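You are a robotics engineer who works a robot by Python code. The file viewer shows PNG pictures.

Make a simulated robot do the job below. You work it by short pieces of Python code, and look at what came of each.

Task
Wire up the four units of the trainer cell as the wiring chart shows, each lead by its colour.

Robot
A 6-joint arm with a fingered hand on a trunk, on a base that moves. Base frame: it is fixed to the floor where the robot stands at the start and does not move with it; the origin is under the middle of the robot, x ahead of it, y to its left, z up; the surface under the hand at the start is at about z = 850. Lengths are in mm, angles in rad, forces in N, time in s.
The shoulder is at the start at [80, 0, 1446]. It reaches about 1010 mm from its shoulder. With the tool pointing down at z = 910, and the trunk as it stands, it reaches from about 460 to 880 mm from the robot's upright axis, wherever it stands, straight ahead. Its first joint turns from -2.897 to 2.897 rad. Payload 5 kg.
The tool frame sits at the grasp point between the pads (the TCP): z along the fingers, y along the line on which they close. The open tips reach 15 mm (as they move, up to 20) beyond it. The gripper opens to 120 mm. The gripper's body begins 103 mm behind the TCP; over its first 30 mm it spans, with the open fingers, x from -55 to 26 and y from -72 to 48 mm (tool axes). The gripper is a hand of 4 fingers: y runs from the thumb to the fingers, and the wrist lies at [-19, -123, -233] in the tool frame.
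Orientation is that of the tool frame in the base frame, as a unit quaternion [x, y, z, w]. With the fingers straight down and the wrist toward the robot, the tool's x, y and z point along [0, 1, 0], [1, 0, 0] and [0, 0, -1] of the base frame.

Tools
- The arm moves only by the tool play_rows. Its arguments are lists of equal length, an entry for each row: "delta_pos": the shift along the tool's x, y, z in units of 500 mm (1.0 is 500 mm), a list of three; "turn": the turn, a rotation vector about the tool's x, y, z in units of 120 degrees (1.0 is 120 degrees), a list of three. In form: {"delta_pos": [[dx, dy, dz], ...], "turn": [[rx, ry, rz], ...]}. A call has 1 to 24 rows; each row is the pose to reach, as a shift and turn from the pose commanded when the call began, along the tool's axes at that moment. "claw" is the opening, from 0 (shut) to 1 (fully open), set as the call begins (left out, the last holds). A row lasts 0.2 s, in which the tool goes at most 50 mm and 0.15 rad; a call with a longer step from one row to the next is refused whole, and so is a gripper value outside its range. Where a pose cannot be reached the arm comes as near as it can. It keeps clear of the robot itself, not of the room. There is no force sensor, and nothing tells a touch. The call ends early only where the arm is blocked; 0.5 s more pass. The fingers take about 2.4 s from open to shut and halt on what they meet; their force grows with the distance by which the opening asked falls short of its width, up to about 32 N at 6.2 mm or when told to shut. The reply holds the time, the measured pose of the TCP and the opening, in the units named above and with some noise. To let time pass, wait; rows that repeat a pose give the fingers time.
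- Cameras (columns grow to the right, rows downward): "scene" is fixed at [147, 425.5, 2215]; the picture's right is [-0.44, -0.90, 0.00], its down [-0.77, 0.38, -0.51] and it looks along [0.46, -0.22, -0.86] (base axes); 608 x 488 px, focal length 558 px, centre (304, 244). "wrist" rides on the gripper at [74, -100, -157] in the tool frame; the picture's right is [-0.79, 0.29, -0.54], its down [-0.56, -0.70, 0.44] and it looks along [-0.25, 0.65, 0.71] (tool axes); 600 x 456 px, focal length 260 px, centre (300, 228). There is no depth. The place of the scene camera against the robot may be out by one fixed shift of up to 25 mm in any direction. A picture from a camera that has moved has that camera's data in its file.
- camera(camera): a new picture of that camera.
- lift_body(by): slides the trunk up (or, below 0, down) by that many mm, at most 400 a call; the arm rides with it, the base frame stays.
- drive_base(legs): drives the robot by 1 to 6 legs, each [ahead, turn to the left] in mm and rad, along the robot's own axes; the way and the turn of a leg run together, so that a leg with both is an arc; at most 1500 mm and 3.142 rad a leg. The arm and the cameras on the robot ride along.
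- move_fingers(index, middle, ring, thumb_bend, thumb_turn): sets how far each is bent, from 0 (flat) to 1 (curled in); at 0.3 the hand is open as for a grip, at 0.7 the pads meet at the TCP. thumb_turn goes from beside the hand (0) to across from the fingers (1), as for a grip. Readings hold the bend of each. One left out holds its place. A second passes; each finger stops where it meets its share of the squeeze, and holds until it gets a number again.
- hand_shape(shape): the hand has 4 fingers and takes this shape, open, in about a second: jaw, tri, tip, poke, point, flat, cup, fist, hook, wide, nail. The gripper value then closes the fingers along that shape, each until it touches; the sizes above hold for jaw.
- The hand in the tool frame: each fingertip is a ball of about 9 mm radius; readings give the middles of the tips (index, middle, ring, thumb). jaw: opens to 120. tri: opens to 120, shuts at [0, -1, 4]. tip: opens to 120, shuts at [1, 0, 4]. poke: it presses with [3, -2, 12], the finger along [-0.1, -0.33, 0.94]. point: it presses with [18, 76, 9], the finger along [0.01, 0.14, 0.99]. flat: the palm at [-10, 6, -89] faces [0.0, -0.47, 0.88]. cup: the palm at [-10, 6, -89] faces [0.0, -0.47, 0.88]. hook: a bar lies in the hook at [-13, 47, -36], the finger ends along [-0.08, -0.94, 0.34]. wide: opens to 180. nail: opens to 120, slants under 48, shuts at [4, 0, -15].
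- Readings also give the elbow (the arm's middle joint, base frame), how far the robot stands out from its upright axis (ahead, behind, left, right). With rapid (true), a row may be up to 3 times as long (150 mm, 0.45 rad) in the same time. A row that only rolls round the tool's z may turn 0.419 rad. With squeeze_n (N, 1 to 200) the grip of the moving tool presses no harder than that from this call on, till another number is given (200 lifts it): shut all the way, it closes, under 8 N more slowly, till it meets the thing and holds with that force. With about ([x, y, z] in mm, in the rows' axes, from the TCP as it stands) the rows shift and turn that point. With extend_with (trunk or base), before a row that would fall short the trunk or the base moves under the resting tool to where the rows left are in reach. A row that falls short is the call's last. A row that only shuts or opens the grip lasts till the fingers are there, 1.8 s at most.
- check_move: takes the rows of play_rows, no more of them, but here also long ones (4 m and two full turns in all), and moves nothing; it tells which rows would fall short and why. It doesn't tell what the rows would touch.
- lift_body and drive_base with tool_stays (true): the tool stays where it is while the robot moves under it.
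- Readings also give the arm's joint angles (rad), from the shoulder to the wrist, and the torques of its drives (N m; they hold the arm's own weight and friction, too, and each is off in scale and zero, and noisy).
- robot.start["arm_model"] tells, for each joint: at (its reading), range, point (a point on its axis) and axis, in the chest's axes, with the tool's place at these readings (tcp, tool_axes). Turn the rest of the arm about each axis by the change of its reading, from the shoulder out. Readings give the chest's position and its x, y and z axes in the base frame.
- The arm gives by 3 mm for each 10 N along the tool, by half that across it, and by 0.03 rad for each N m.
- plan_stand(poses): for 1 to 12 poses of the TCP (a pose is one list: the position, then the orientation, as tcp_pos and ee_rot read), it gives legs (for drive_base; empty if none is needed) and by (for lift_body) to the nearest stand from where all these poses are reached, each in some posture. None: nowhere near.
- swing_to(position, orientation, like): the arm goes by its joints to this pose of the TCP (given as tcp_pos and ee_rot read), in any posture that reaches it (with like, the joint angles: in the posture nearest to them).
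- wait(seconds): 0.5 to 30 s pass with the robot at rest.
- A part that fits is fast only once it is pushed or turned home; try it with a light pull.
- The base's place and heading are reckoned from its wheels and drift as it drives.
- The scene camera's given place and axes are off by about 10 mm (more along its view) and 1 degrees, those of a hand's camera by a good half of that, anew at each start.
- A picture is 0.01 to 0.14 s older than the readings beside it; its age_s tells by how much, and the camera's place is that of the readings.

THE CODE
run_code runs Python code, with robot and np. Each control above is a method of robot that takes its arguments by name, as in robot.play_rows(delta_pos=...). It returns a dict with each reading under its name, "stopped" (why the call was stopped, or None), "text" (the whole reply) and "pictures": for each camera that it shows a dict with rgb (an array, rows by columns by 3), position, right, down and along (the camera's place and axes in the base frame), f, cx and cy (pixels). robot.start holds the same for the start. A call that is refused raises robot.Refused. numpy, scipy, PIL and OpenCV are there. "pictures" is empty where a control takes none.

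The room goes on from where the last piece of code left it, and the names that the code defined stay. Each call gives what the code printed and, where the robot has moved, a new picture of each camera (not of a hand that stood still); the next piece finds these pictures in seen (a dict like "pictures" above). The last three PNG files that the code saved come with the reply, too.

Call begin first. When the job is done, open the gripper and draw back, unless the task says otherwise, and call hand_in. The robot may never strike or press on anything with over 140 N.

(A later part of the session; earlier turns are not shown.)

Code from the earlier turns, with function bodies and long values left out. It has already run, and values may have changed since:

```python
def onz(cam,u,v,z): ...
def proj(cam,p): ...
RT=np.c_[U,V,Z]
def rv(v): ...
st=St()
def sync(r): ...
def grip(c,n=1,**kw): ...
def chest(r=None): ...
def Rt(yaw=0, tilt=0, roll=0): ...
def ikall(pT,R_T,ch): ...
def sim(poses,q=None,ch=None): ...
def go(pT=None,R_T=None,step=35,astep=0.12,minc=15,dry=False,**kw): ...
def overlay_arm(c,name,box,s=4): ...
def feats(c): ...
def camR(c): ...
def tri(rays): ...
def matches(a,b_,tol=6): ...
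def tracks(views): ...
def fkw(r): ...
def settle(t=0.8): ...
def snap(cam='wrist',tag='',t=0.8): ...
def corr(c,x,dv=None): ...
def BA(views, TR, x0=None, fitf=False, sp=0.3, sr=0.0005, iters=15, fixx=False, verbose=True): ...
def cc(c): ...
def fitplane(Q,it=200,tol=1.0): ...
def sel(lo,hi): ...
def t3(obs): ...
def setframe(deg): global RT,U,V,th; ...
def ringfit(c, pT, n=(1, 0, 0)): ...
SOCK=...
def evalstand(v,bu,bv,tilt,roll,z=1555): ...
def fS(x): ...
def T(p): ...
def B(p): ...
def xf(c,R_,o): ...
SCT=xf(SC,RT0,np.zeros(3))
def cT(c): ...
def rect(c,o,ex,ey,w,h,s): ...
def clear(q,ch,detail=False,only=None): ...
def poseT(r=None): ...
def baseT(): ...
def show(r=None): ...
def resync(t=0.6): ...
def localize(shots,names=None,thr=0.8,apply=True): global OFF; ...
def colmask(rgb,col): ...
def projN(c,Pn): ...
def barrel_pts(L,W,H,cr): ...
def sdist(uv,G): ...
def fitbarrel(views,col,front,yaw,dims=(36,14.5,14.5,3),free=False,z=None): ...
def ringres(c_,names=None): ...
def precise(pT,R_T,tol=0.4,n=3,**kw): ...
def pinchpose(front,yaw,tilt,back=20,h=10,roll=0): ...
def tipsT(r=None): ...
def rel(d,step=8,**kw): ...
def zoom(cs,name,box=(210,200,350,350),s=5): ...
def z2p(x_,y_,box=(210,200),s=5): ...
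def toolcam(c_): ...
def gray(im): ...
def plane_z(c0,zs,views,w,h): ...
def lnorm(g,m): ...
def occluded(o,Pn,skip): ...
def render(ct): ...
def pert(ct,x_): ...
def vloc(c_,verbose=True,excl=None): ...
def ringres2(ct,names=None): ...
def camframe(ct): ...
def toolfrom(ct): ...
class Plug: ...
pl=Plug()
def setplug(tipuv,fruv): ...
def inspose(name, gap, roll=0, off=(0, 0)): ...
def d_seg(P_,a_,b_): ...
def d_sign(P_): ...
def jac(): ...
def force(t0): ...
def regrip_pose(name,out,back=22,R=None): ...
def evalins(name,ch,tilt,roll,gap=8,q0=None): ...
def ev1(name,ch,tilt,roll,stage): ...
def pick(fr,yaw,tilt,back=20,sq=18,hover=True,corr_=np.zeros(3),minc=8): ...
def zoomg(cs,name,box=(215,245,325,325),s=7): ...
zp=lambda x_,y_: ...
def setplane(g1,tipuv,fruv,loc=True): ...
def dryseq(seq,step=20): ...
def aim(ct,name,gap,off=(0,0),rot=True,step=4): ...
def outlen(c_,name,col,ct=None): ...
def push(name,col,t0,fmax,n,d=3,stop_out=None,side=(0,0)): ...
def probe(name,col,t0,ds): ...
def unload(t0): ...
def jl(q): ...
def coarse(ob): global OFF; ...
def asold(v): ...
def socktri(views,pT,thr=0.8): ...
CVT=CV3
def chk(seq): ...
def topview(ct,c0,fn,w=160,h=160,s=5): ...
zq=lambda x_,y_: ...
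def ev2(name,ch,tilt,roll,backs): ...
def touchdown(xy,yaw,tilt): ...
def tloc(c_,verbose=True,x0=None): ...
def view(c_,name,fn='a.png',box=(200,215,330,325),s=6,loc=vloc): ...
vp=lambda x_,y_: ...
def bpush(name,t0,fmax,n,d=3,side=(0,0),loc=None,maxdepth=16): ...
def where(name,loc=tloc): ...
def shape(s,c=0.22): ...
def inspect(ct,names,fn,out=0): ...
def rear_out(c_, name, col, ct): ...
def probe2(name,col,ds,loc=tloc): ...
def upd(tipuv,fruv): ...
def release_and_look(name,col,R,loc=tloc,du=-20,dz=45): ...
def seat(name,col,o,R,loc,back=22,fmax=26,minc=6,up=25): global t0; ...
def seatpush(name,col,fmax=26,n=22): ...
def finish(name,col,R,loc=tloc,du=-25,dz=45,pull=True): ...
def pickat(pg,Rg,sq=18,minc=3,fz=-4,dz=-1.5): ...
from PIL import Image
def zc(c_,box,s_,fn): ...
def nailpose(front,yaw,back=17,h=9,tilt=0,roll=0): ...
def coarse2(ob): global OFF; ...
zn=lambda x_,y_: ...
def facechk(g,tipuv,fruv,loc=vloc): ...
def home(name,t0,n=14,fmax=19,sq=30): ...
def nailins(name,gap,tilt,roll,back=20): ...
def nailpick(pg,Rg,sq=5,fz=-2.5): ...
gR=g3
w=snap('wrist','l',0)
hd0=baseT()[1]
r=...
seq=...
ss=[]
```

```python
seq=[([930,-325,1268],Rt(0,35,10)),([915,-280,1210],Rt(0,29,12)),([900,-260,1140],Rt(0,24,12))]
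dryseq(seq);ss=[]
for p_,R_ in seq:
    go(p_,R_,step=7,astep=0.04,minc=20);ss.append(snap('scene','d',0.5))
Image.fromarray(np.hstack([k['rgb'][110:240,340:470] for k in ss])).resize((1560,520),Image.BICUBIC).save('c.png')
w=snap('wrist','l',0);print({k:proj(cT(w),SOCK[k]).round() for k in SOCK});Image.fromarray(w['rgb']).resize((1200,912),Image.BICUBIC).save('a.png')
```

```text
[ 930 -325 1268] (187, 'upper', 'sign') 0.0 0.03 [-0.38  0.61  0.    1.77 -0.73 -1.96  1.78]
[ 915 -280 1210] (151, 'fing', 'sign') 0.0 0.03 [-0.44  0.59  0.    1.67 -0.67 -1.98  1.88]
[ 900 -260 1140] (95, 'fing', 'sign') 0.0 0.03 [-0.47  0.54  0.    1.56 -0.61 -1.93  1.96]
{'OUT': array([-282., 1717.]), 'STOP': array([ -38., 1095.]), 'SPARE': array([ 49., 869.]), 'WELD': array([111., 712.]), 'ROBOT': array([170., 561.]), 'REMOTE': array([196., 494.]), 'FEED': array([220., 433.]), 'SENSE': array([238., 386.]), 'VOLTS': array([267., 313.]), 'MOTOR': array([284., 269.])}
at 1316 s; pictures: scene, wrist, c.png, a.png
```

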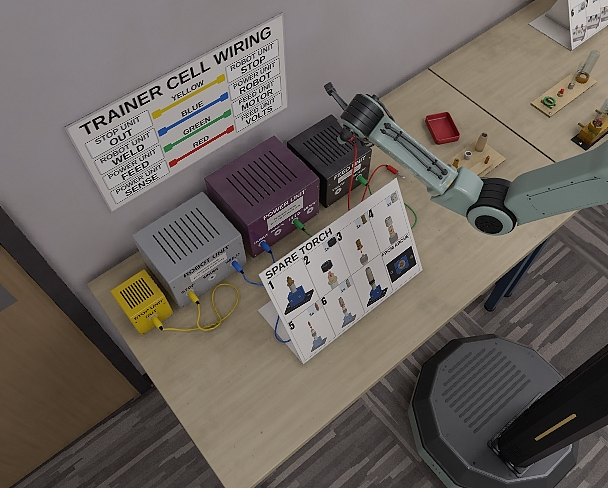

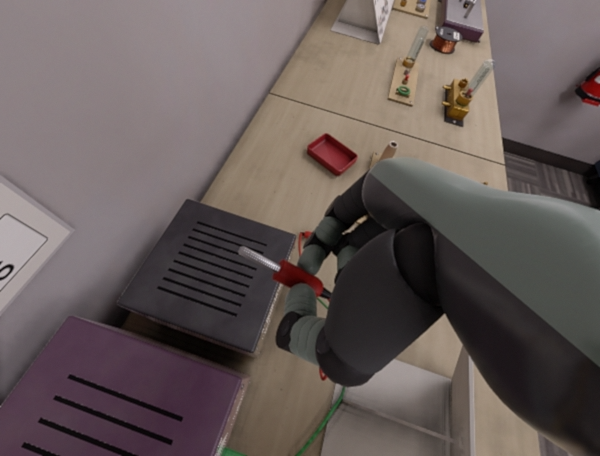

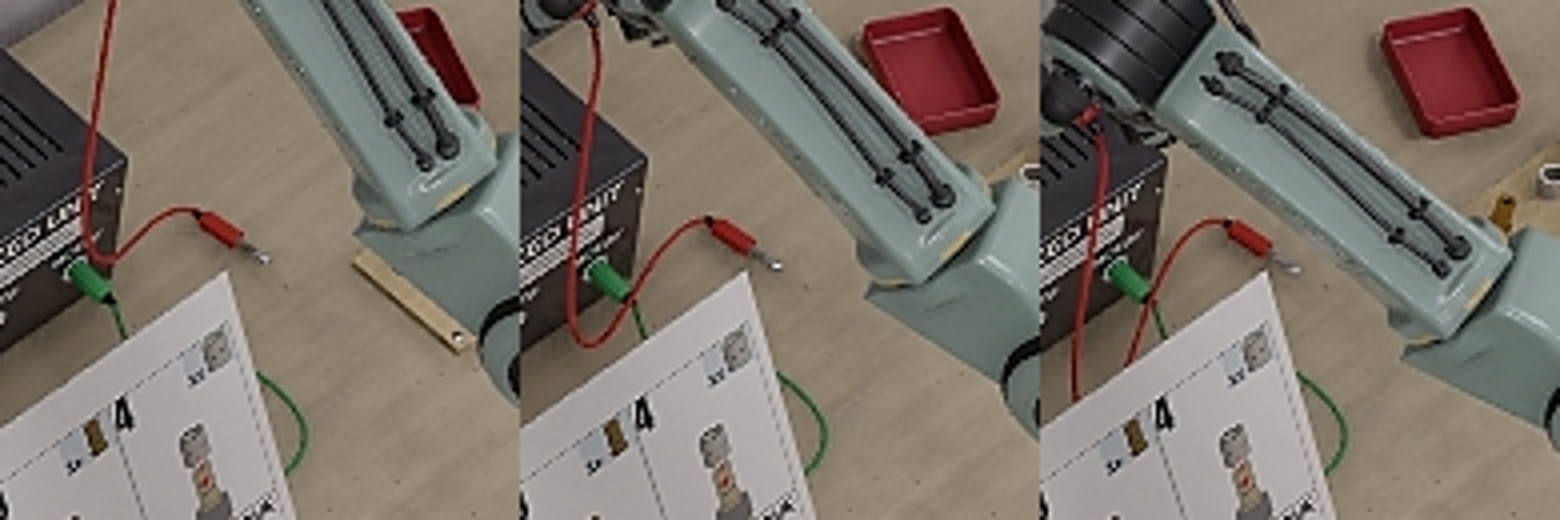

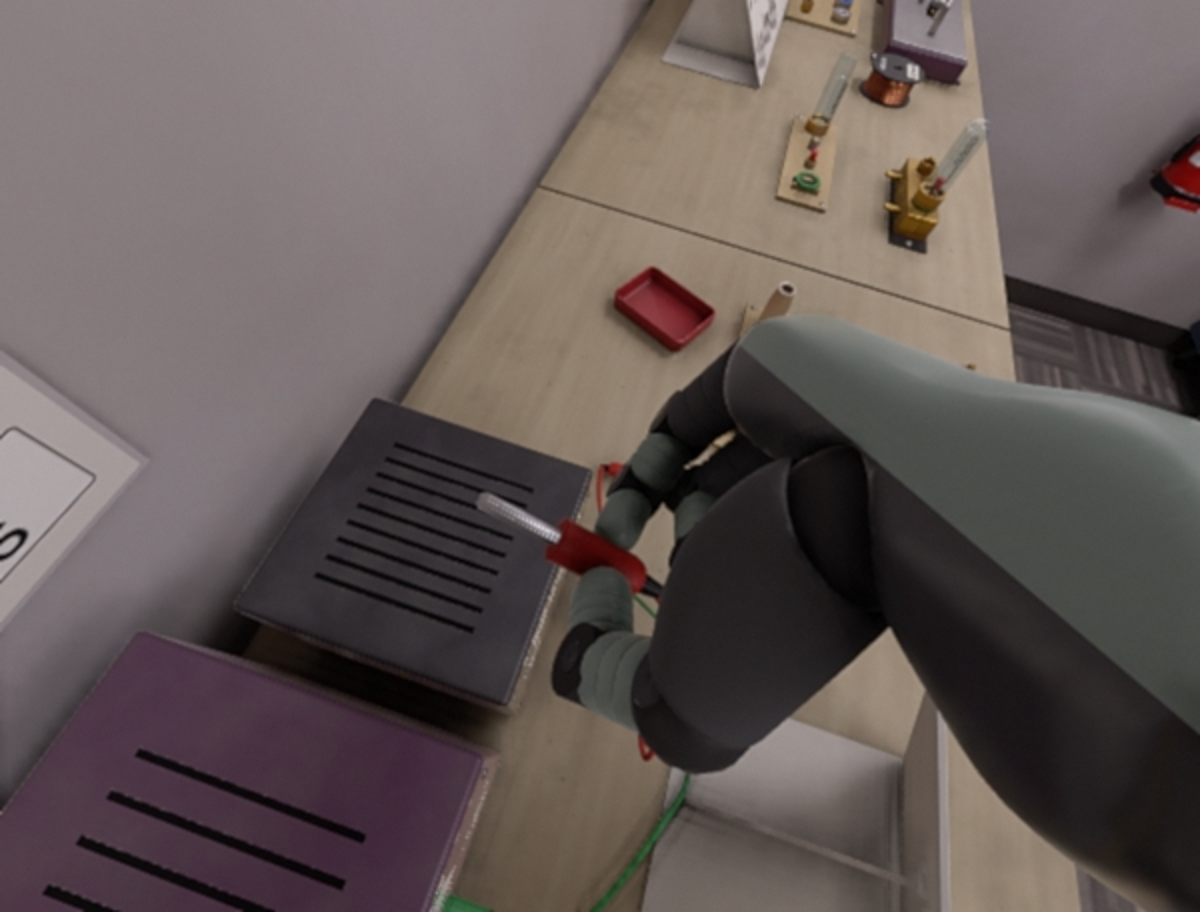

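```python
ct=cT(w)
A_=[rect(c_,[1010,-315,987],[0,-1,0],[-1,0,0],220,200,3) for c_ in(CVT['R7'],ct)]
B_=[rect(c_,[1010,-150,1016.75],[0,-1,0],[-1,0,0],220,200,3) for c_ in(CVT['R6'],ct)]
im=np.vstack([np.hstack(A_),np.hstack(B_)]);Image.fromarray((255*(im/255.)**0.7).astype(np.uint8)).save('a.png')
```

```text
at 1316 s; pictures: a.png
```

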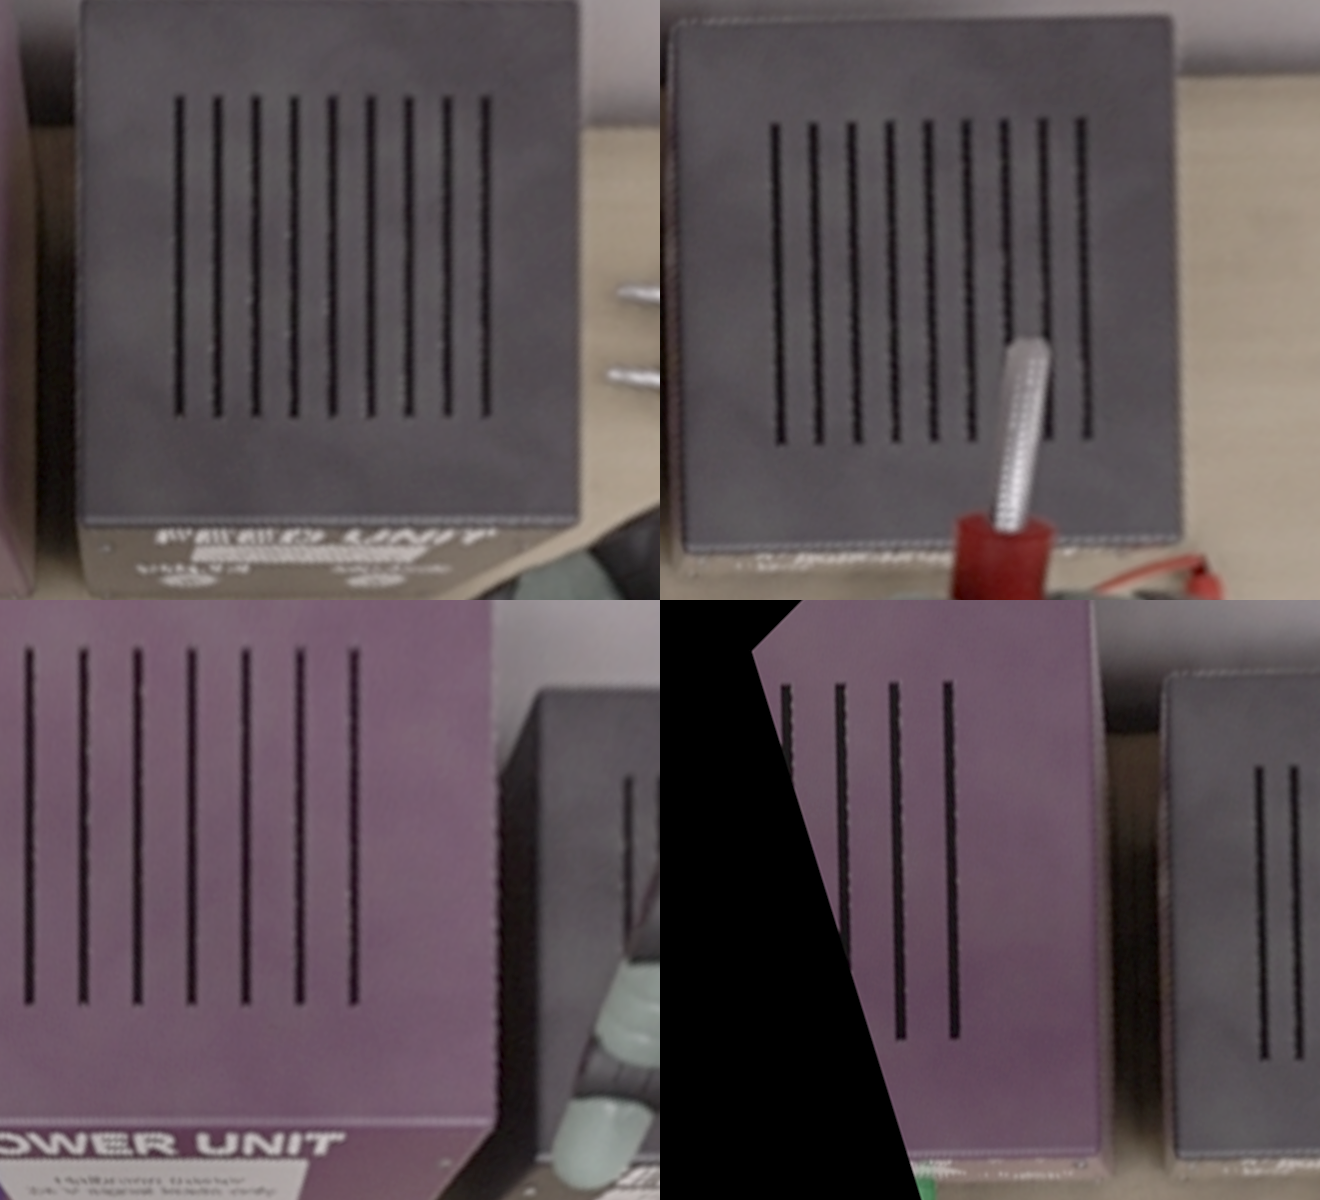

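```python
pt=lambda o,x_,y_:np.array([o[0]-(y_/3-100),o[1]-(x_/3-110),o[2]])
of,op=[1010,-315,987],[1010,-150,1016.75]
ob=[(pt(o,*a_),w,proj(ct,pt(o,*b_))) for o,a_,b_ in[(of,(180,96),(115,124)),(of,(486,96),(421,117)),(of,(180,416),(121,444)),(of,(486,416),(427,440)),(op,(354,48),(288,82)),(op,(354,404),(294,439)),(op,(246,48),(180,84))]]
coarse2(ob);print(poseT()[0],baseT());tloc(w)
zoomg([gR,w],'a.png',(215,225,325,325),7)
```

```text
coarse [-13.49  18.88   0.2 ] 1.0533823131560969 [ 0.05  0.05  0.35  0.12  0.08  0.1  -0.27 -0.08  0.01  0.07 -0.15 -0.27 -0.01  0.1 ]
[ 909.93 -278.62 1139.  ] (array([ 220.44, -445.3 ]), np.float64(-0.31241703145321037))
tloc planes 2 rms 0.45 dpos [-0.29  0.28  0.19] drot [ 0.3   2.02 -1.56]
at 1316 s; pictures: a.png
```

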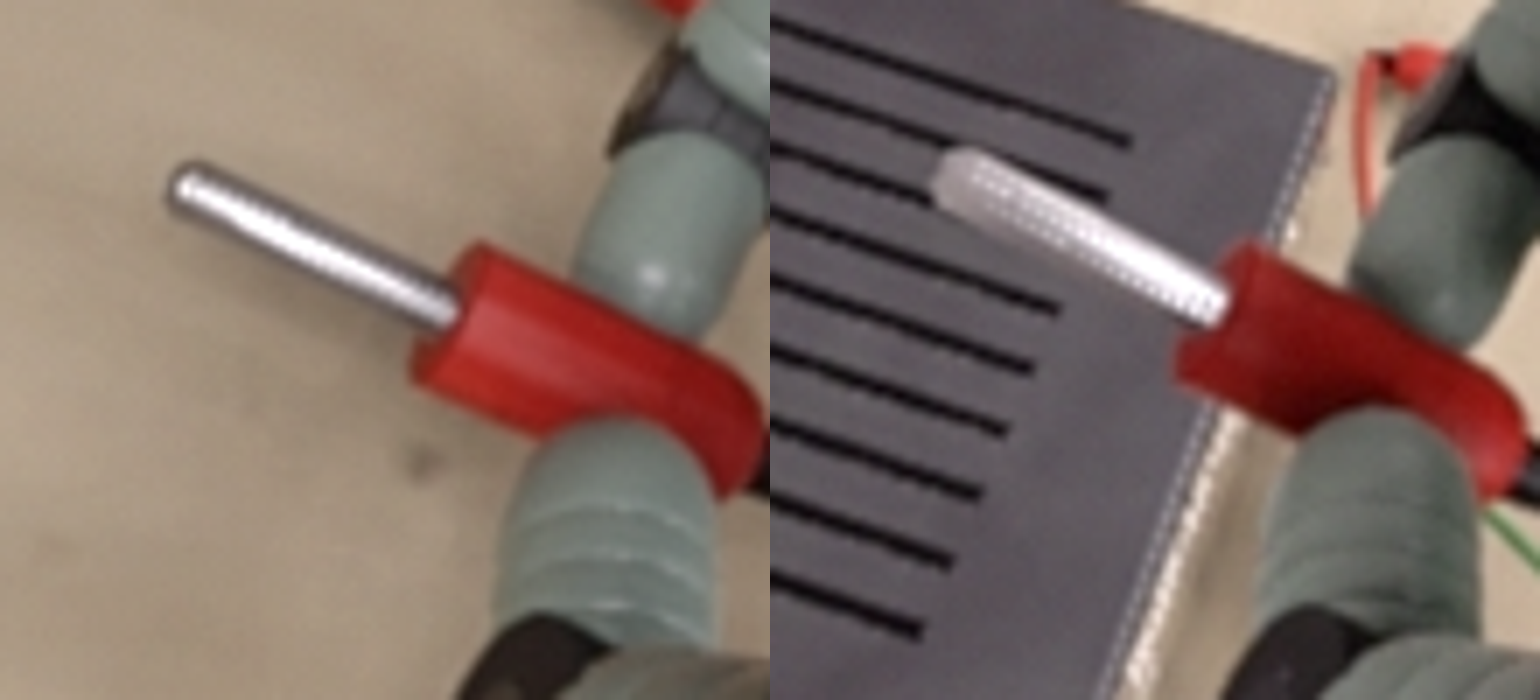

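```python
setplug(zq(163,172),zq(443,310));resync()
def above(name,gap,dz,extra,roll):
    p_,R_=inspose(name,gap,roll);R2=rv([0,-np.radians(extra),0])@R_
    return p_+R_@pl.tip+[0,0,dz]-R2@pl.tip,R2
for rl in(22,28,34):
    print('roll',rl);seq=[above('SENSE',12,220,14,rl-5),above('SENSE',12,140,8,rl),above('SENSE',12,70,3,rl),above('SENSE',10,0,0,rl)]
    dryseq(seq+[inspose('SENSE',-15,rl),inspose('SENSE',-32,rl)])
```

```text
in hand: tip [55.9  -4.08 -5.45] front [25.7  -2.13 -8.51] len 30.4 axis [ 0.99 -0.06  0.1 ]
roll 22
[ 871. -168. 1093.] (48, 'fing', 'sign') 0.0 0.03 [-0.61  0.56  0.    1.42 -0.48 -1.91  2.14]
[ 869. -167. 1019.] (19, 'palm', 'sign') 0.0 0.05 [-0.56  0.55  0.    1.26 -0.33 -1.78  2.18]
[ 868. -167.  954.] (20, 'palm', 'sign') 0.0 0.08 [-0.54  0.6   0.    0.99 -0.28 -1.65  2.21]
[ 869. -167.  886.] (20, 'fore', 'sign') 0.0 0.15 [-0.53  0.73  0.    0.55 -0.25 -1.39  2.26]
[ 894. -167.  886.] (24, 'thumb', 'pow') 5.9 0.2 [-0.51  0.9   0.    0.21 -0.27 -1.2   2.29]
[ 911. -167.  886.] (15, 'thumb', 'pow') 16.2 0.02 [-0.5   0.91  0.    0.21 -0.27 -1.19  2.27]
roll 28
[ 871. -167. 1093.] (44, 'palm', 'sign') 0.0 0.03 [-0.58  0.53  0.    1.49 -0.38 -1.89  2.13]
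[ 869. -166. 1019.] (20, 'palm', 'sign') 0.0 0.05 [-0.52  0.51  0.    1.33 -0.23 -1.75  2.15]
[ 868. -166.  954.] (20, 'palm', 'sign') 0.0 0.07 [-0.5   0.56  0.    1.07 -0.19 -1.62  2.17]
[ 869. -166.  887.] (17, 'fore', 'sign') 0.0 0.12 [-0.49  0.66  0.    0.7  -0.16 -1.4   2.19]
[ 894. -166.  887.] (20, 'thumb', 'pow') 0.0 0.17 [-0.47  0.8   0.    0.42 -0.17 -1.26  2.2 ]
[ 911. -166.  887.] (8, 'thumb', 'pow') 7.1 0.21 [-0.46  0.91  0.    0.21 -0.18 -1.14  2.21]
roll 34
[ 871. -166. 1094.] (40, 'palm', 'sign') 0.0 0.05 [-0.54  0.5   0.    1.55 -0.28 -1.86  2.12]
[ 869. -165. 1020.] (20, 'palm', 'sign') 0.0 0.05 [-0.48  0.48  0.    1.38 -0.13 -1.72  2.13]
[ 868. -165.  955.] (20, 'palm', 'sign') 0.0 0.07 [-0.46  0.52  0.    1.14 -0.09 -1.6   2.13]
[ 869. -165.  887.] (13, 'fore', 'sign') 0.0 0.1 [-0.45  0.6   0.    0.8  -0.07 -1.39  2.14]
[ 894. -165.  887.] (20, 'fore', 'sign') 0.0 0.12 [-0.44  0.72  0.    0.59 -0.07 -1.29  2.13]
[ 911. -165.  887.] (3, 'thumb', 'pow') 0.0 0.32 [-0.42  0.87  0.    0.27 -0.07 -1.13  2.13]
at 1316 s; pictures: scene, wrist
```

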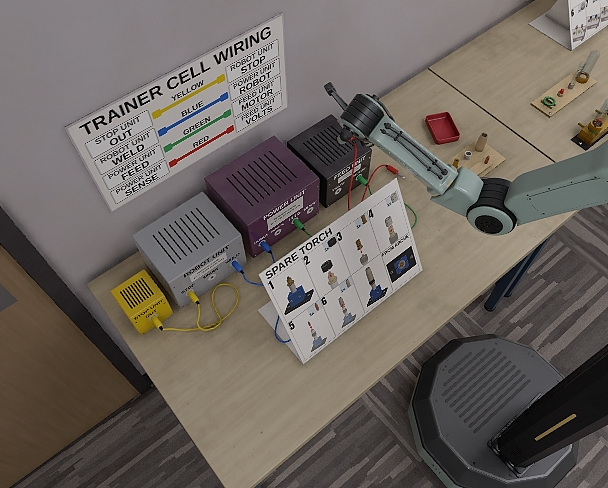

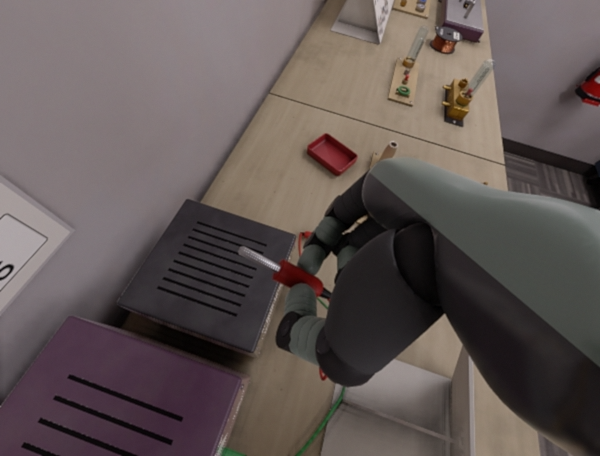

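```python
robot.lift_body(by=-19,tool_stays=True);resync();print(st.r['chest position'])
rl=30;seq=[above('SENSE',12,220,14,rl-5),above('SENSE',12,140,8,rl),above('SENSE',12,70,3,rl),above('SENSE',11,0,0,rl)]
dryseq(seq+[inspose('SENSE',-15,rl),inspose('SENSE',-33,rl)])
go(*seq[0],step=9,astep=0.05,minc=12);go(*seq[1],step=8,astep=0.05,minc=10);w=snap('wrist','l');tloc(w)
s=snap('scene','l',0);zc(s,(260,100,460,260),5,'c.png')
```

```text
[255.9, -405.1, 1542.9]
[ 871. -167. 1094.] (43, 'palm', 'sign') 0.0 0.04 [-0.56  0.53  0.    1.53 -0.35 -1.92  2.11]
[ 869. -166. 1019.] (20, 'palm', 'sign') 0.0 0.04 [-0.51  0.51  0.    1.38 -0.2  -1.78  2.14]
[ 868. -166.  954.] (20, 'palm', 'sign') 0.0 0.07 [-0.49  0.54  0.    1.14 -0.15 -1.66  2.15]
[ 868. -166.  887.] (12, 'fore', 'sign') 0.0 0.09 [-0.48  0.61  0.    0.83 -0.13 -1.46  2.17]
[ 894. -166.  887.] (18, 'fore', 'sign') 0.0 0.11 [-0.46  0.72  0.    0.62 -0.13 -1.36  2.16]
[ 912. -166.  887.] (2, 'thumb', 'pow') 0.0 0.26 [-0.45  0.86  0.    0.36 -0.14 -1.23  2.17]
tloc planes 2 rms 0.12 dpos [-0.49 -0.09  0.1 ] drot [-0.75  0.45 -0.27]
at 1325 s; pictures: scene, wrist, c.png
```

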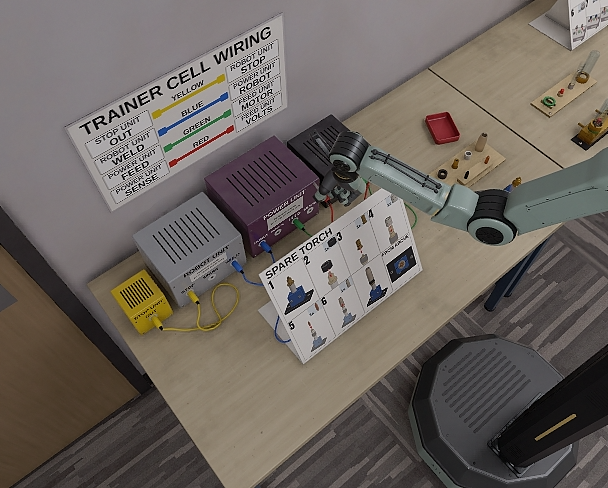

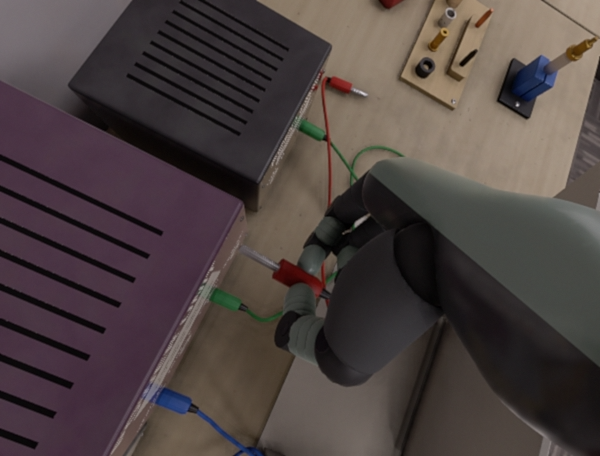

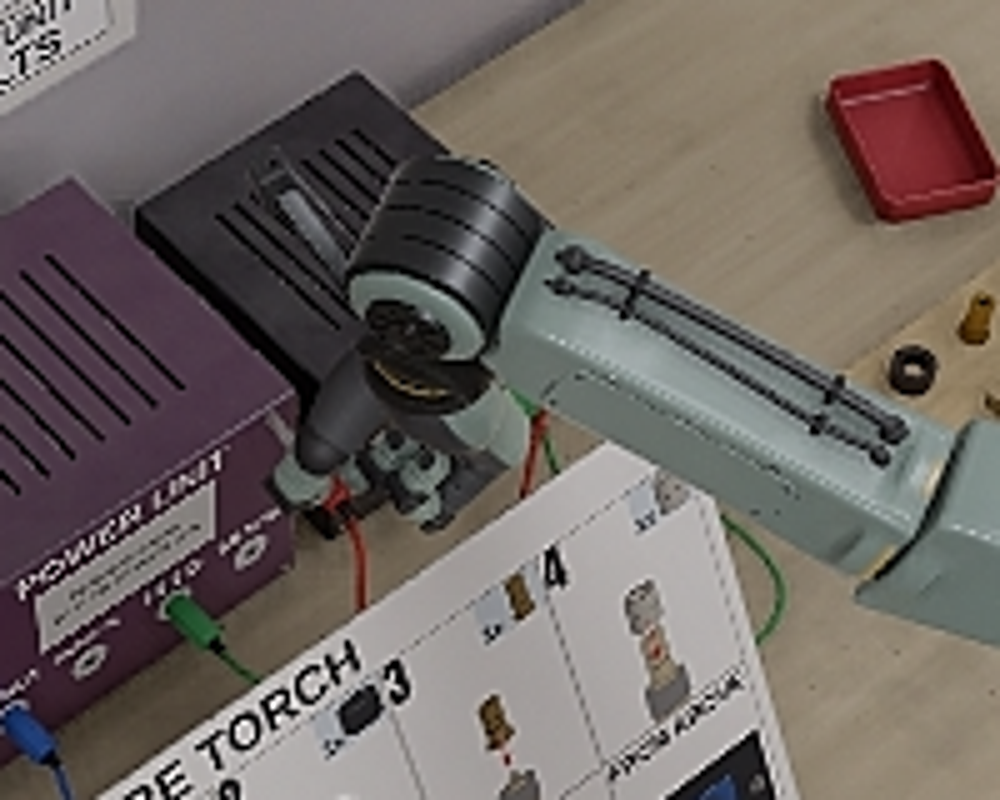

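```python
go(*seq[2],step=7,astep=0.04,minc=10);precise(*seq[3],step=6,astep=0.04,tol=0.8,n=1,minc=7)
c_=snap('wrist','i');ct,tipw,ax=view(c_,'SENSE',loc=tloc);print(st.r['fingertips'],st.r['joint angles'],st.r['chest position'])
```

```text
tloc planes 1 rms 0.86 dpos [-0.34  0.73  0.82] drot [ 0.41  0.54 -0.34]
tip - socket [-10.99   1.5    2.39] axis deg yaw,pitch [-0.15 -0.11] rings 
[[6.0, 11.8, -14.9], [-12.3, -2.8, -68.8], [-32.2, -4.9, -78.4], [4.1, -15.9, -16.8]] [-0.48, 0.611, 0.0, 0.84, -0.133, -1.473, 2.169] [256.0, -405.0, 1542.9]
at 1332 s; pictures: scene, wrist, a.png
```

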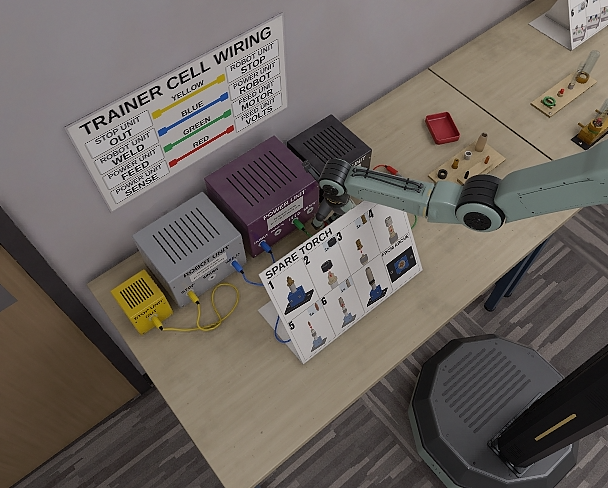

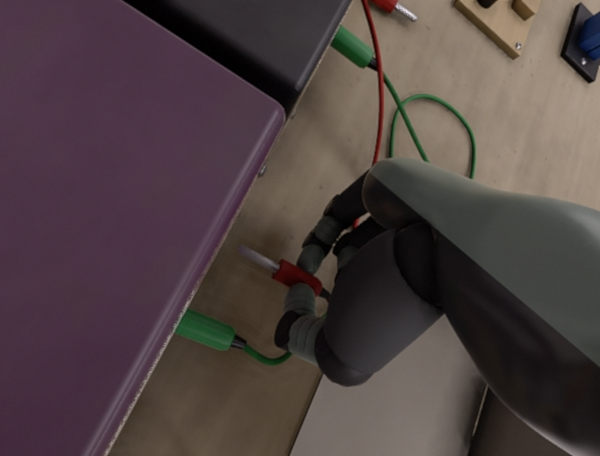

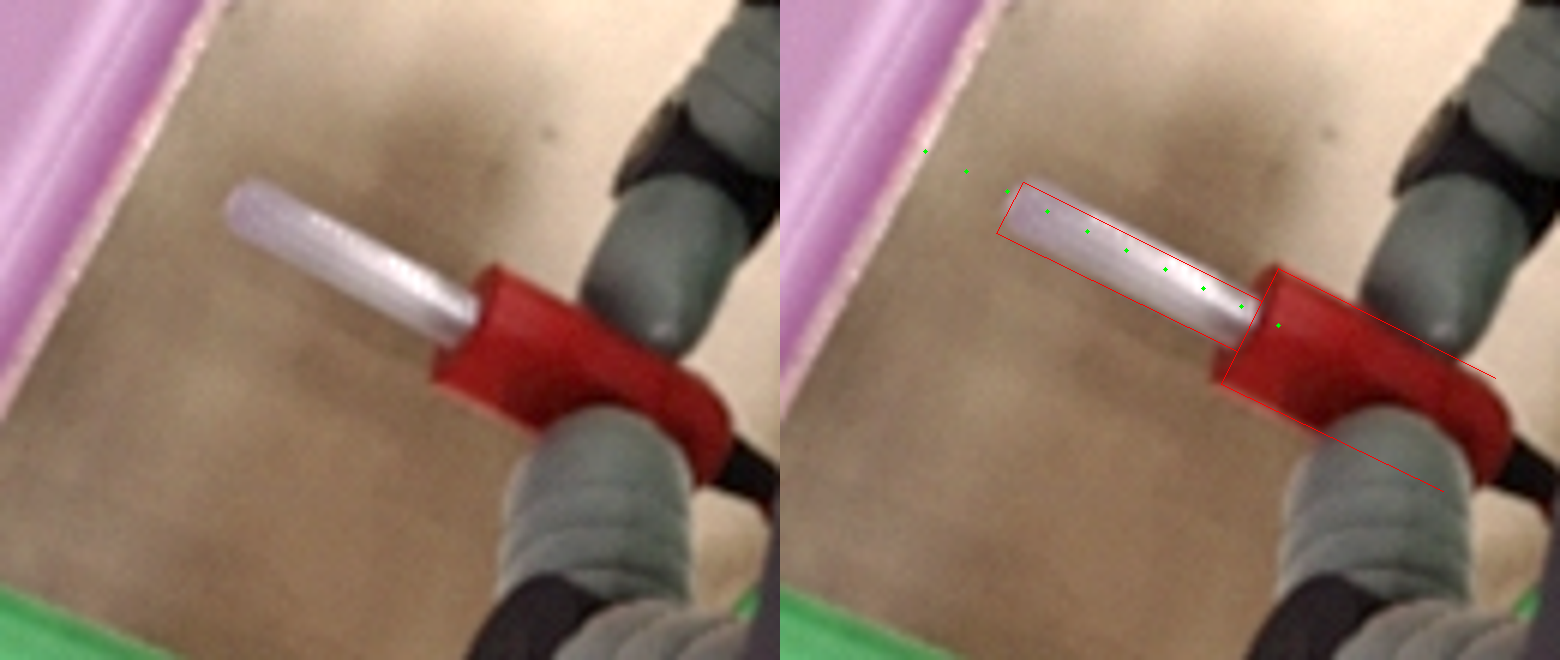

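```python
def plugoff(ct,name,col='green',us=(-31,-18)):
    S_=SOCK[name];s_=8;im=rect(ct,S_-[30,0,0],[0,-1,0],[-1,0,0],40,60,s_).astype(float)
    g=(im[...,1]-im[...,0] if col=='green' else im[...,0]-im[...,1])/(im.sum(2)+10);rows=slice(int((-us[1])*s_),int((-us[0])*s_))
    pr=g[rows].mean(0);lo_,hi_=np.percentile(pr,15),np.percentile(pr,80);m=np.clip((pr-lo_)/(hi_-lo_),0,1);i_=np.where(m>0.5)[0]
    vc=-((i_.min()+i_.max()+1)/2/s_-20);ic=int((20-vc)*s_);pu=g[:,ic-16:ic+16].mean(1);h_=np.median(pu[rows]);j=int(-us[0]*s_)
    while j<len(pu) and pu[j]>h_/2: j+=1
    return np.array([-(j/s_-34.6),vc,(i_.max()-i_.min()+1)/s_]),im.astype(np.uint8)
def gloc(c_,verbose=True,name='FEED'):
    ct=cT(c_);o,im=plugoff(ct,name)
    if verbose: print('gloc',name,o)
    return dict(ct,position=ct['position']-[o[0],o[1],0])
for sh_,nm_ in((w,'high'),(c_,'low')):
    for nm in('FEED','MOTOR'): print(nm_,nm,plugoff(cT(sh_),nm)[0],plugoff(tloc(sh_,False),nm)[0])
Image.fromarray(np.hstack([plugoff(cT(c_),nm)[1] for nm in('FEED','MOTOR')])).save('b.png')
print(poseT()[1]@pl.tip+poseT()[0]-SOCK['SENSE'],T(st.p)+RT.T@st.R@pl.tip-SOCK['SENSE'])
```

```text
high FEED [-0.15  0.12 15.25] [-0.77 -0.12 15.25]
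high MOTOR [ 0.1  -0.12 16.75] [-0.65 -0.56 16.62]
low FEED [-0.65 -0.31 16.12] [-1.27  0.81 16.12]
low MOTOR [-0.15  0.56 19.88] [-0.77  0.56 19.88]
[-9.92 -0.35  0.77] [-8.96  1.17 -0.08]
at 1332 s; pictures: b.png
```

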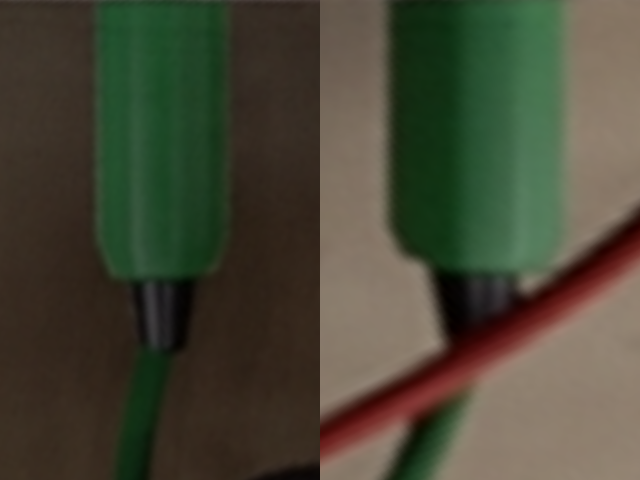

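```python
def gloc(c_,verbose=True):
    ct=cT(c_)
    try:
        o=plugoff(ct,'FEED')[0];ok=13<o[2]<19 and abs(o[1])<4
        if not ok: print('gloc bad',o);return ct
        ct=dict(ct,position=ct['position']-[np.clip(o[0],-2,2),o[1],0])
        m=plugoff(ct,'MOTOR',us=(-30,-22))[0];dz=0.5*m[1]/1.3 if 16<m[2]<23 and abs(m[1])<3 else 0
    except Exception as e_: print('gloc fail',e_);return cT(c_)
    if verbose: print('gloc',o,m)
    return dict(ct,position=ct['position']+[0,0,dz])
setplug(vp(228,201),vp(460,323))
tps=[]
for k in range(3):
    c_=snap('wrist','p',0.5);ct=gloc(c_);p,R=toolfrom(ct);tps.append(R@pl.tip+p-SOCK['SENSE'])
print(np.array(tps));tp=np.mean(tps,0)
rel([3,0.2-tp[1],0.3-tp[2]],step=2);settle(0.5);rel([3,0,0],step=2);settle(0.6);t0=np.array(st.r['joint torques'])
tp,c_=where('SENSE',gloc);e=np.array([0.2,0.3])-tp[1:]
shots=bpush('SENSE',t0,4.5,10,d=2,side=np.clip(e,-1.5,1.5)*(np.abs(e)>0.6),loc=gloc,maxdepth=14)
zoomg([c_,shots[-1]],'b.png',(215,225,325,325),7)
```

```text
in hand: tip [56.41 -3.47 -5.4 ] front [26.87 -2.45 -8.39] len 29.7 axis [ 0.99 -0.03  0.1 ]
gloc [-0.65 -0.31 16.12] [ 0.6   0.75 20.  ]
gloc [-0.52 -0.31 16.12] [ 0.35  0.81 19.88]
gloc [-0.65 -0.31 16.12] [ 0.6   0.81 19.88]
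[[-9.33  0.43  1.53]
 [-9.45  0.43  1.56]
 [-9.33  0.43  1.56]]
tip [-3.19  0.39  0.32] F [ 0.22 -0.88  0.62]
tip [-0.63  0.98 -0.41] lag [0.64 0.42 0.72] F [ 0.04 -0.75  0.53] q4 0.771 [6.0, 11.8, -14.9] [4.1, -15.9, -16.8]
tip [ 0.75  1.04 -1.87] lag [-0.73 -1.03 -0.18] F [-0.14 -0.37  0.82] q4 0.756 [6.0, 11.8, -14.9] [4.1, -15.9, -16.8]
tip [ 3.04  0.96 -0.65] lag [-2.22  0.5   2.42] F [ 0.52 -0.85  0.59] q4 0.745 [6.0, 11.8, -14.9] [4.1, -15.9, -16.8]
tip [ 5.84  0.8  -0.94] lag [-1.1  -1.24  0.62] F [ 0.65 -0.52  1.01] q4 0.724 [6.0, 11.8, -14.9] [4.1, -15.9, -16.8]
tip [ 8.39  0.39 -0.16] lag [-0.95 -0.66  0.72] F [-0.37 -0.14  1.51] q4 0.712 [6.0, 11.8, -14.9] [5.6, -15.9, -16.1]
gloc bad [ 3.6   0.25 39.5 ]
tip [ 7.81 -0.94 -1.55] lag [-1.53 -0.22  0.32] F [ 0.16 -0.87  1.04] q4 0.698 [6.0, 11.8, -14.9] [5.6, -15.9, -16.1]
gloc bad [ 3.6   0.69 38.62]
tip [ 8.71  1.03 -2.04] lag [-0.59 -1.32  0.12] F [ 1.48 -0.44  0.56] q4 0.686 [6.0, 11.8, -14.9] [4.3, -15.1, -17.1]
gloc bad [ 3.6   3.75 32.5 ]
tip [11.07 -1.32 -0.85] lag [-1.94 -0.13  1.92] F [ 3.15 -0.79  1.53] q4 0.675 [6.0, 11.8, -14.9] [4.3, -15.1, -17.1]
gloc bad [ 3.6   2.94 34.12]
tip [12.34 -0.31 -0.35] lag [-2.45 -1.34  0.02] F [ 5.4  -0.85 -0.1 ] q4 0.656 [6.0, 11.8, -14.9] [4.3, -15.1, -17.1]
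at 1348 s; pictures: scene, wrist, b.png
```

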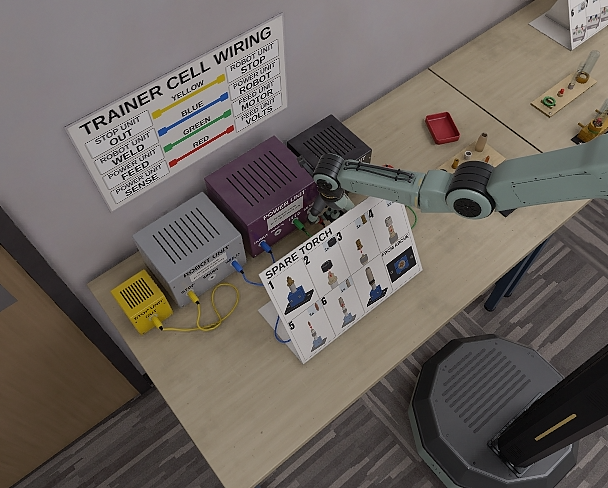

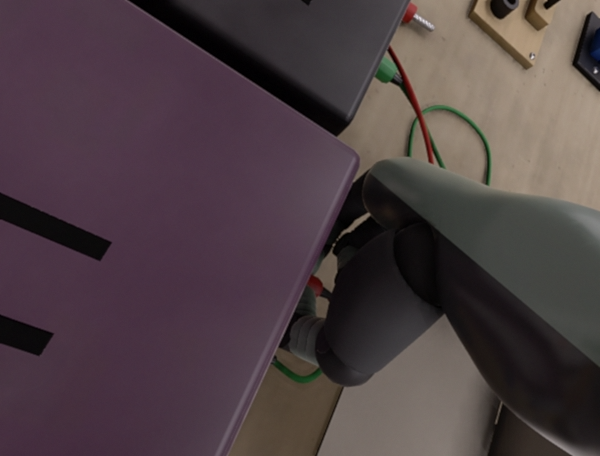

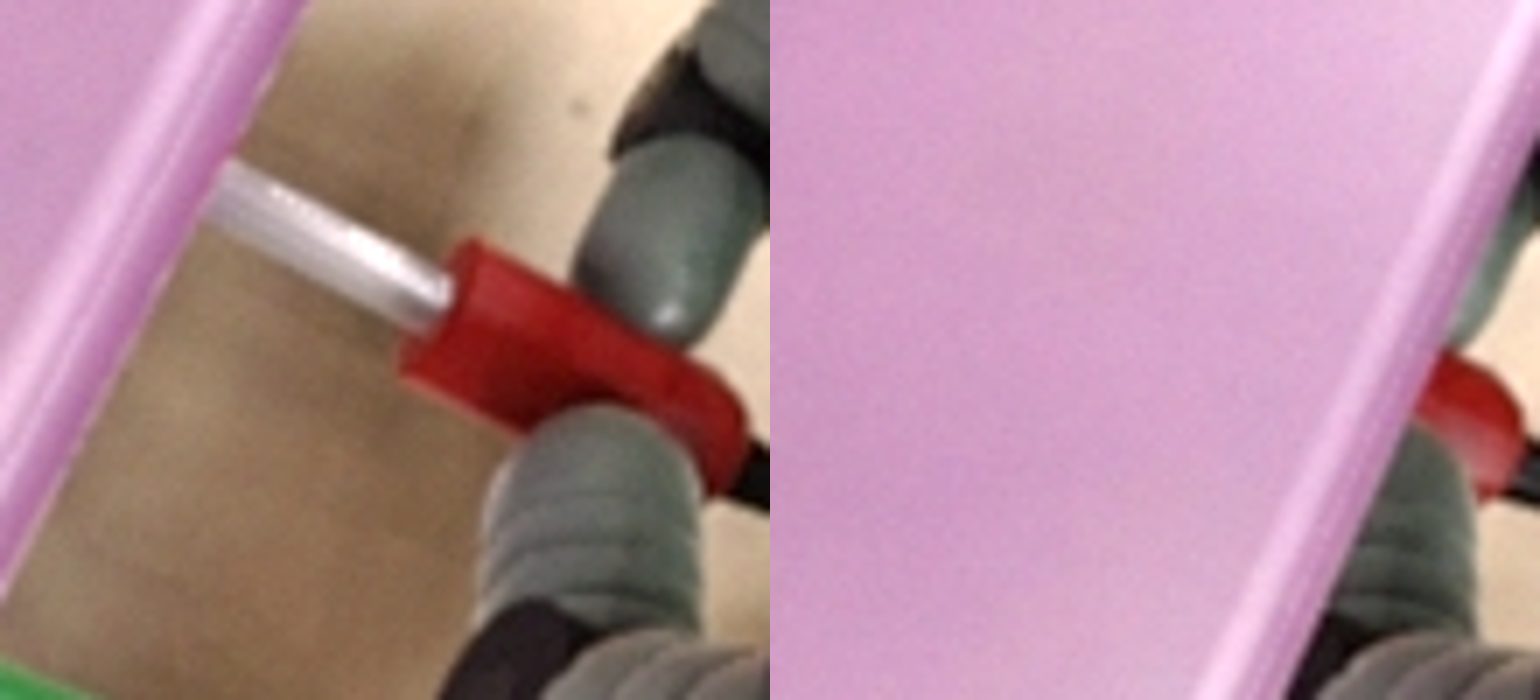

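```python
def home2(name,t0,n=14,fmax=19,sq=30):
    if sq: grip(0.0,2,squeeze_n=sq);settle(0.5);print(st.r['grip_width'],st.r['fingertips'],force(t0))
    tp=[0];F=[0]
    for k in range(n):
        rel([2.5 if tp[0]<28 and F[0]<15 else 1.5,0,0],step=1.5);settle(0.5);F=force(t0);p,R=poseT();tp=R@pl.tip+p-SOCK[name]
        print('tip',tp,'lag',p-T(st.p),'F',F,'q4',st.r['joint angles'][3],st.r['fingertips'][0],st.r['fingertips'][3],clear(np.array(st.r['joint angles']),chest()))
        if F[0]>fmax or tp[0]>36 or (p-T(st.p))[0]<-11: break
home2('SENSE',t0)
```

```text
7.6 [[5.6, 11.9, -15.2], [-12.3, -2.8, -68.8], [-32.2, -4.9, -78.4], [4.8, -15.1, -17.0]] [ 3.67 -1.22 -0.41]
tip [16.05 -1.22  0.62] lag [-1.93 -1.54  2.12] F [ 3.27 -1.63  0.24] q4 0.641 [5.6, 11.9, -15.2] [4.8, -15.1, -17.0] (19, 'thumb', 'pow')
tip [18.54 -1.01  0.62] lag [-1.94 -1.32  2.12] F [ 3.79 -1.76  0.56] q4 0.616 [5.6, 11.9, -15.2] [4.8, -15.1, -17.0] (17, 'thumb', 'pow')
tip [19.25 -1.75 -0.74] lag [-3.74 -1.87  0.92] F [ 6.6   0.93 -0.21] q4 0.588 [5.6, 11.9, -15.2] [2.8, -14.8, -16.1] (16, 'thumb', 'pow')
tip [20.68 -2.28 -1.96] lag [-4.79 -2.26 -0.38] F [10.66  2.2  -2.36] q4 0.567 [5.6, 11.9, -15.2] [2.8, -14.8, -16.1] (15, 'thumb', 'pow')
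tip [21.19 -1.31 -2.08] lag [-6.8  -1.34 -0.38] F [14.28  2.2  -3.78] q4 0.538 [5.6, 11.9, -15.2] [2.8, -14.8, -16.1] (14, 'thumb', 'pow')
tip [27.07 -0.89 -1.47] lag [-3.39 -0.89  0.12] F [11.47  1.6  -0.31] q4 0.501 [5.6, 11.9, -15.2] [3.1, -15.1, -17.2] (10, 'thumb', 'pow')
tip [27.33 -1.21 -1.38] lag [-5.66 -1.25  0.32] F [12.99  2.14 -1.74] q4 0.473 [5.6, 11.9, -15.2] [3.1, -15.1, -17.2] (8, 'thumb', 'pow')
tip [31.84 -1.61 -0.18] lag [-3.65 -1.64  1.52] F [11.72  2.34 -1.27] q4 0.407 [5.6, 11.9, -15.2] [3.1, -15.1, -17.2] (4, 'thumb', 'pow')
tip [31.98 -1.94  0.12] lag [-5.01 -1.97  1.82] F [10.35  0.79  2.27] q4 0.365 [5.6, 11.9, -15.2] [3.1, -15.1, -17.2] (3, 'thumb', 'pow')
tip [32.05 -1.99 -0.17] lag [-6.41 -1.99  1.42] F [13.56  2.08 -2.95] q4 0.356 [5.6, 11.9, -15.2] [3.1, -15.1, -17.2] (3, 'thumb', 'pow')
tip [34.38 -2.41 -1.65] lag [-5.62 -2.25  0.22] F [15.14  0.38  0.35] q4 0.232 [5.6, 11.9, -15.2] [1.9, -15.3, -16.8] (2, 'thumb', 'pow')
tip [34.46 -2.51 -1.65] lag [-7.04 -2.36  0.22] F [15.35  0.75 -0.79] q4 0.182 [5.6, 11.9, -15.2] [1.9, -15.3, -16.8] (3, 'thumb', 'pow')
tip [34.44 -2.51 -1.52] lag [-8.56 -2.46  0.32] F [16.03  1.01 -2.43] q4 0.272 [5.6, 11.9, -15.2] [1.9, -15.3, -16.8] (2, 'thumb', 'pow')
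tip [34.64 -2.72 -1.56] lag [-9.88 -2.6   0.42] F [17.07 -1.14 -1.19] q4 0.208 [5.6, 11.9, -15.2] [1.9, -15.3, -16.8] (1, 'thumb', 'pow')
at 1366 s; pictures: scene, wrist
```

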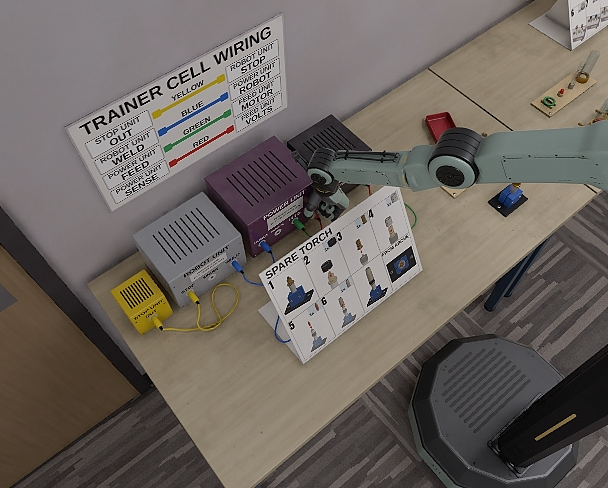

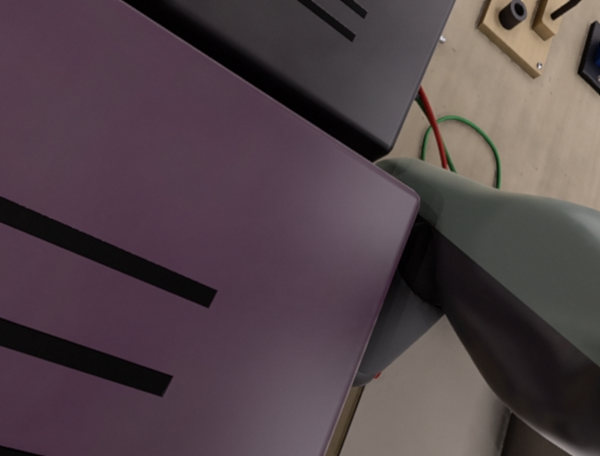

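```python
def finish2(name,col,roll,back=38,up=70):
    lag=poseT()[0]-T(st.p);rel([-5,lag[1]*0.5,lag[2]*0.5],step=2);settle(0.5);unload(t0)
    u=poseT()[0][0]
    for k in range(4):
        if force(t0)[0]<-2.5: break
        rel([-1.5,0,0]);settle(0.5)
    print('light pull',force(t0),'moved',round(poseT()[0][0]-u,1));rel([2.5,0,0]);settle(0.5)
    grip(0.22,2);resync();p,R=poseT()
    go(p+R@[0,0,-24]+[-6,0,0],None,step=6,minc=0);go(p+R@[0,0,-24]+[-back,0,up-21],rv([0,-0.06,0])@R,step=8,astep=0.04,minc=4)
    a=snap('wrist','fin');ct=tloc(a);return a,ct
a,ct=finish2('SENSE','red',30);print(plugoff(ct,'SENSE','red')[0],plugoff(ct,'FEED')[0]);inspect(ct,['SENSE','FEED'],'a.png',0.8)
```

```text
light pull [-3.3  -3.21  4.65] moved -0.4
tloc planes 2 rms 0.13 dpos [ 0.17 -0.03 -0.65] drot [-0.09  0.37 -0.17]
[-0.77 -0.5  15.25] [-0.65 -0.31 15.88]
at 1377 s; pictures: scene, wrist, a.png
```

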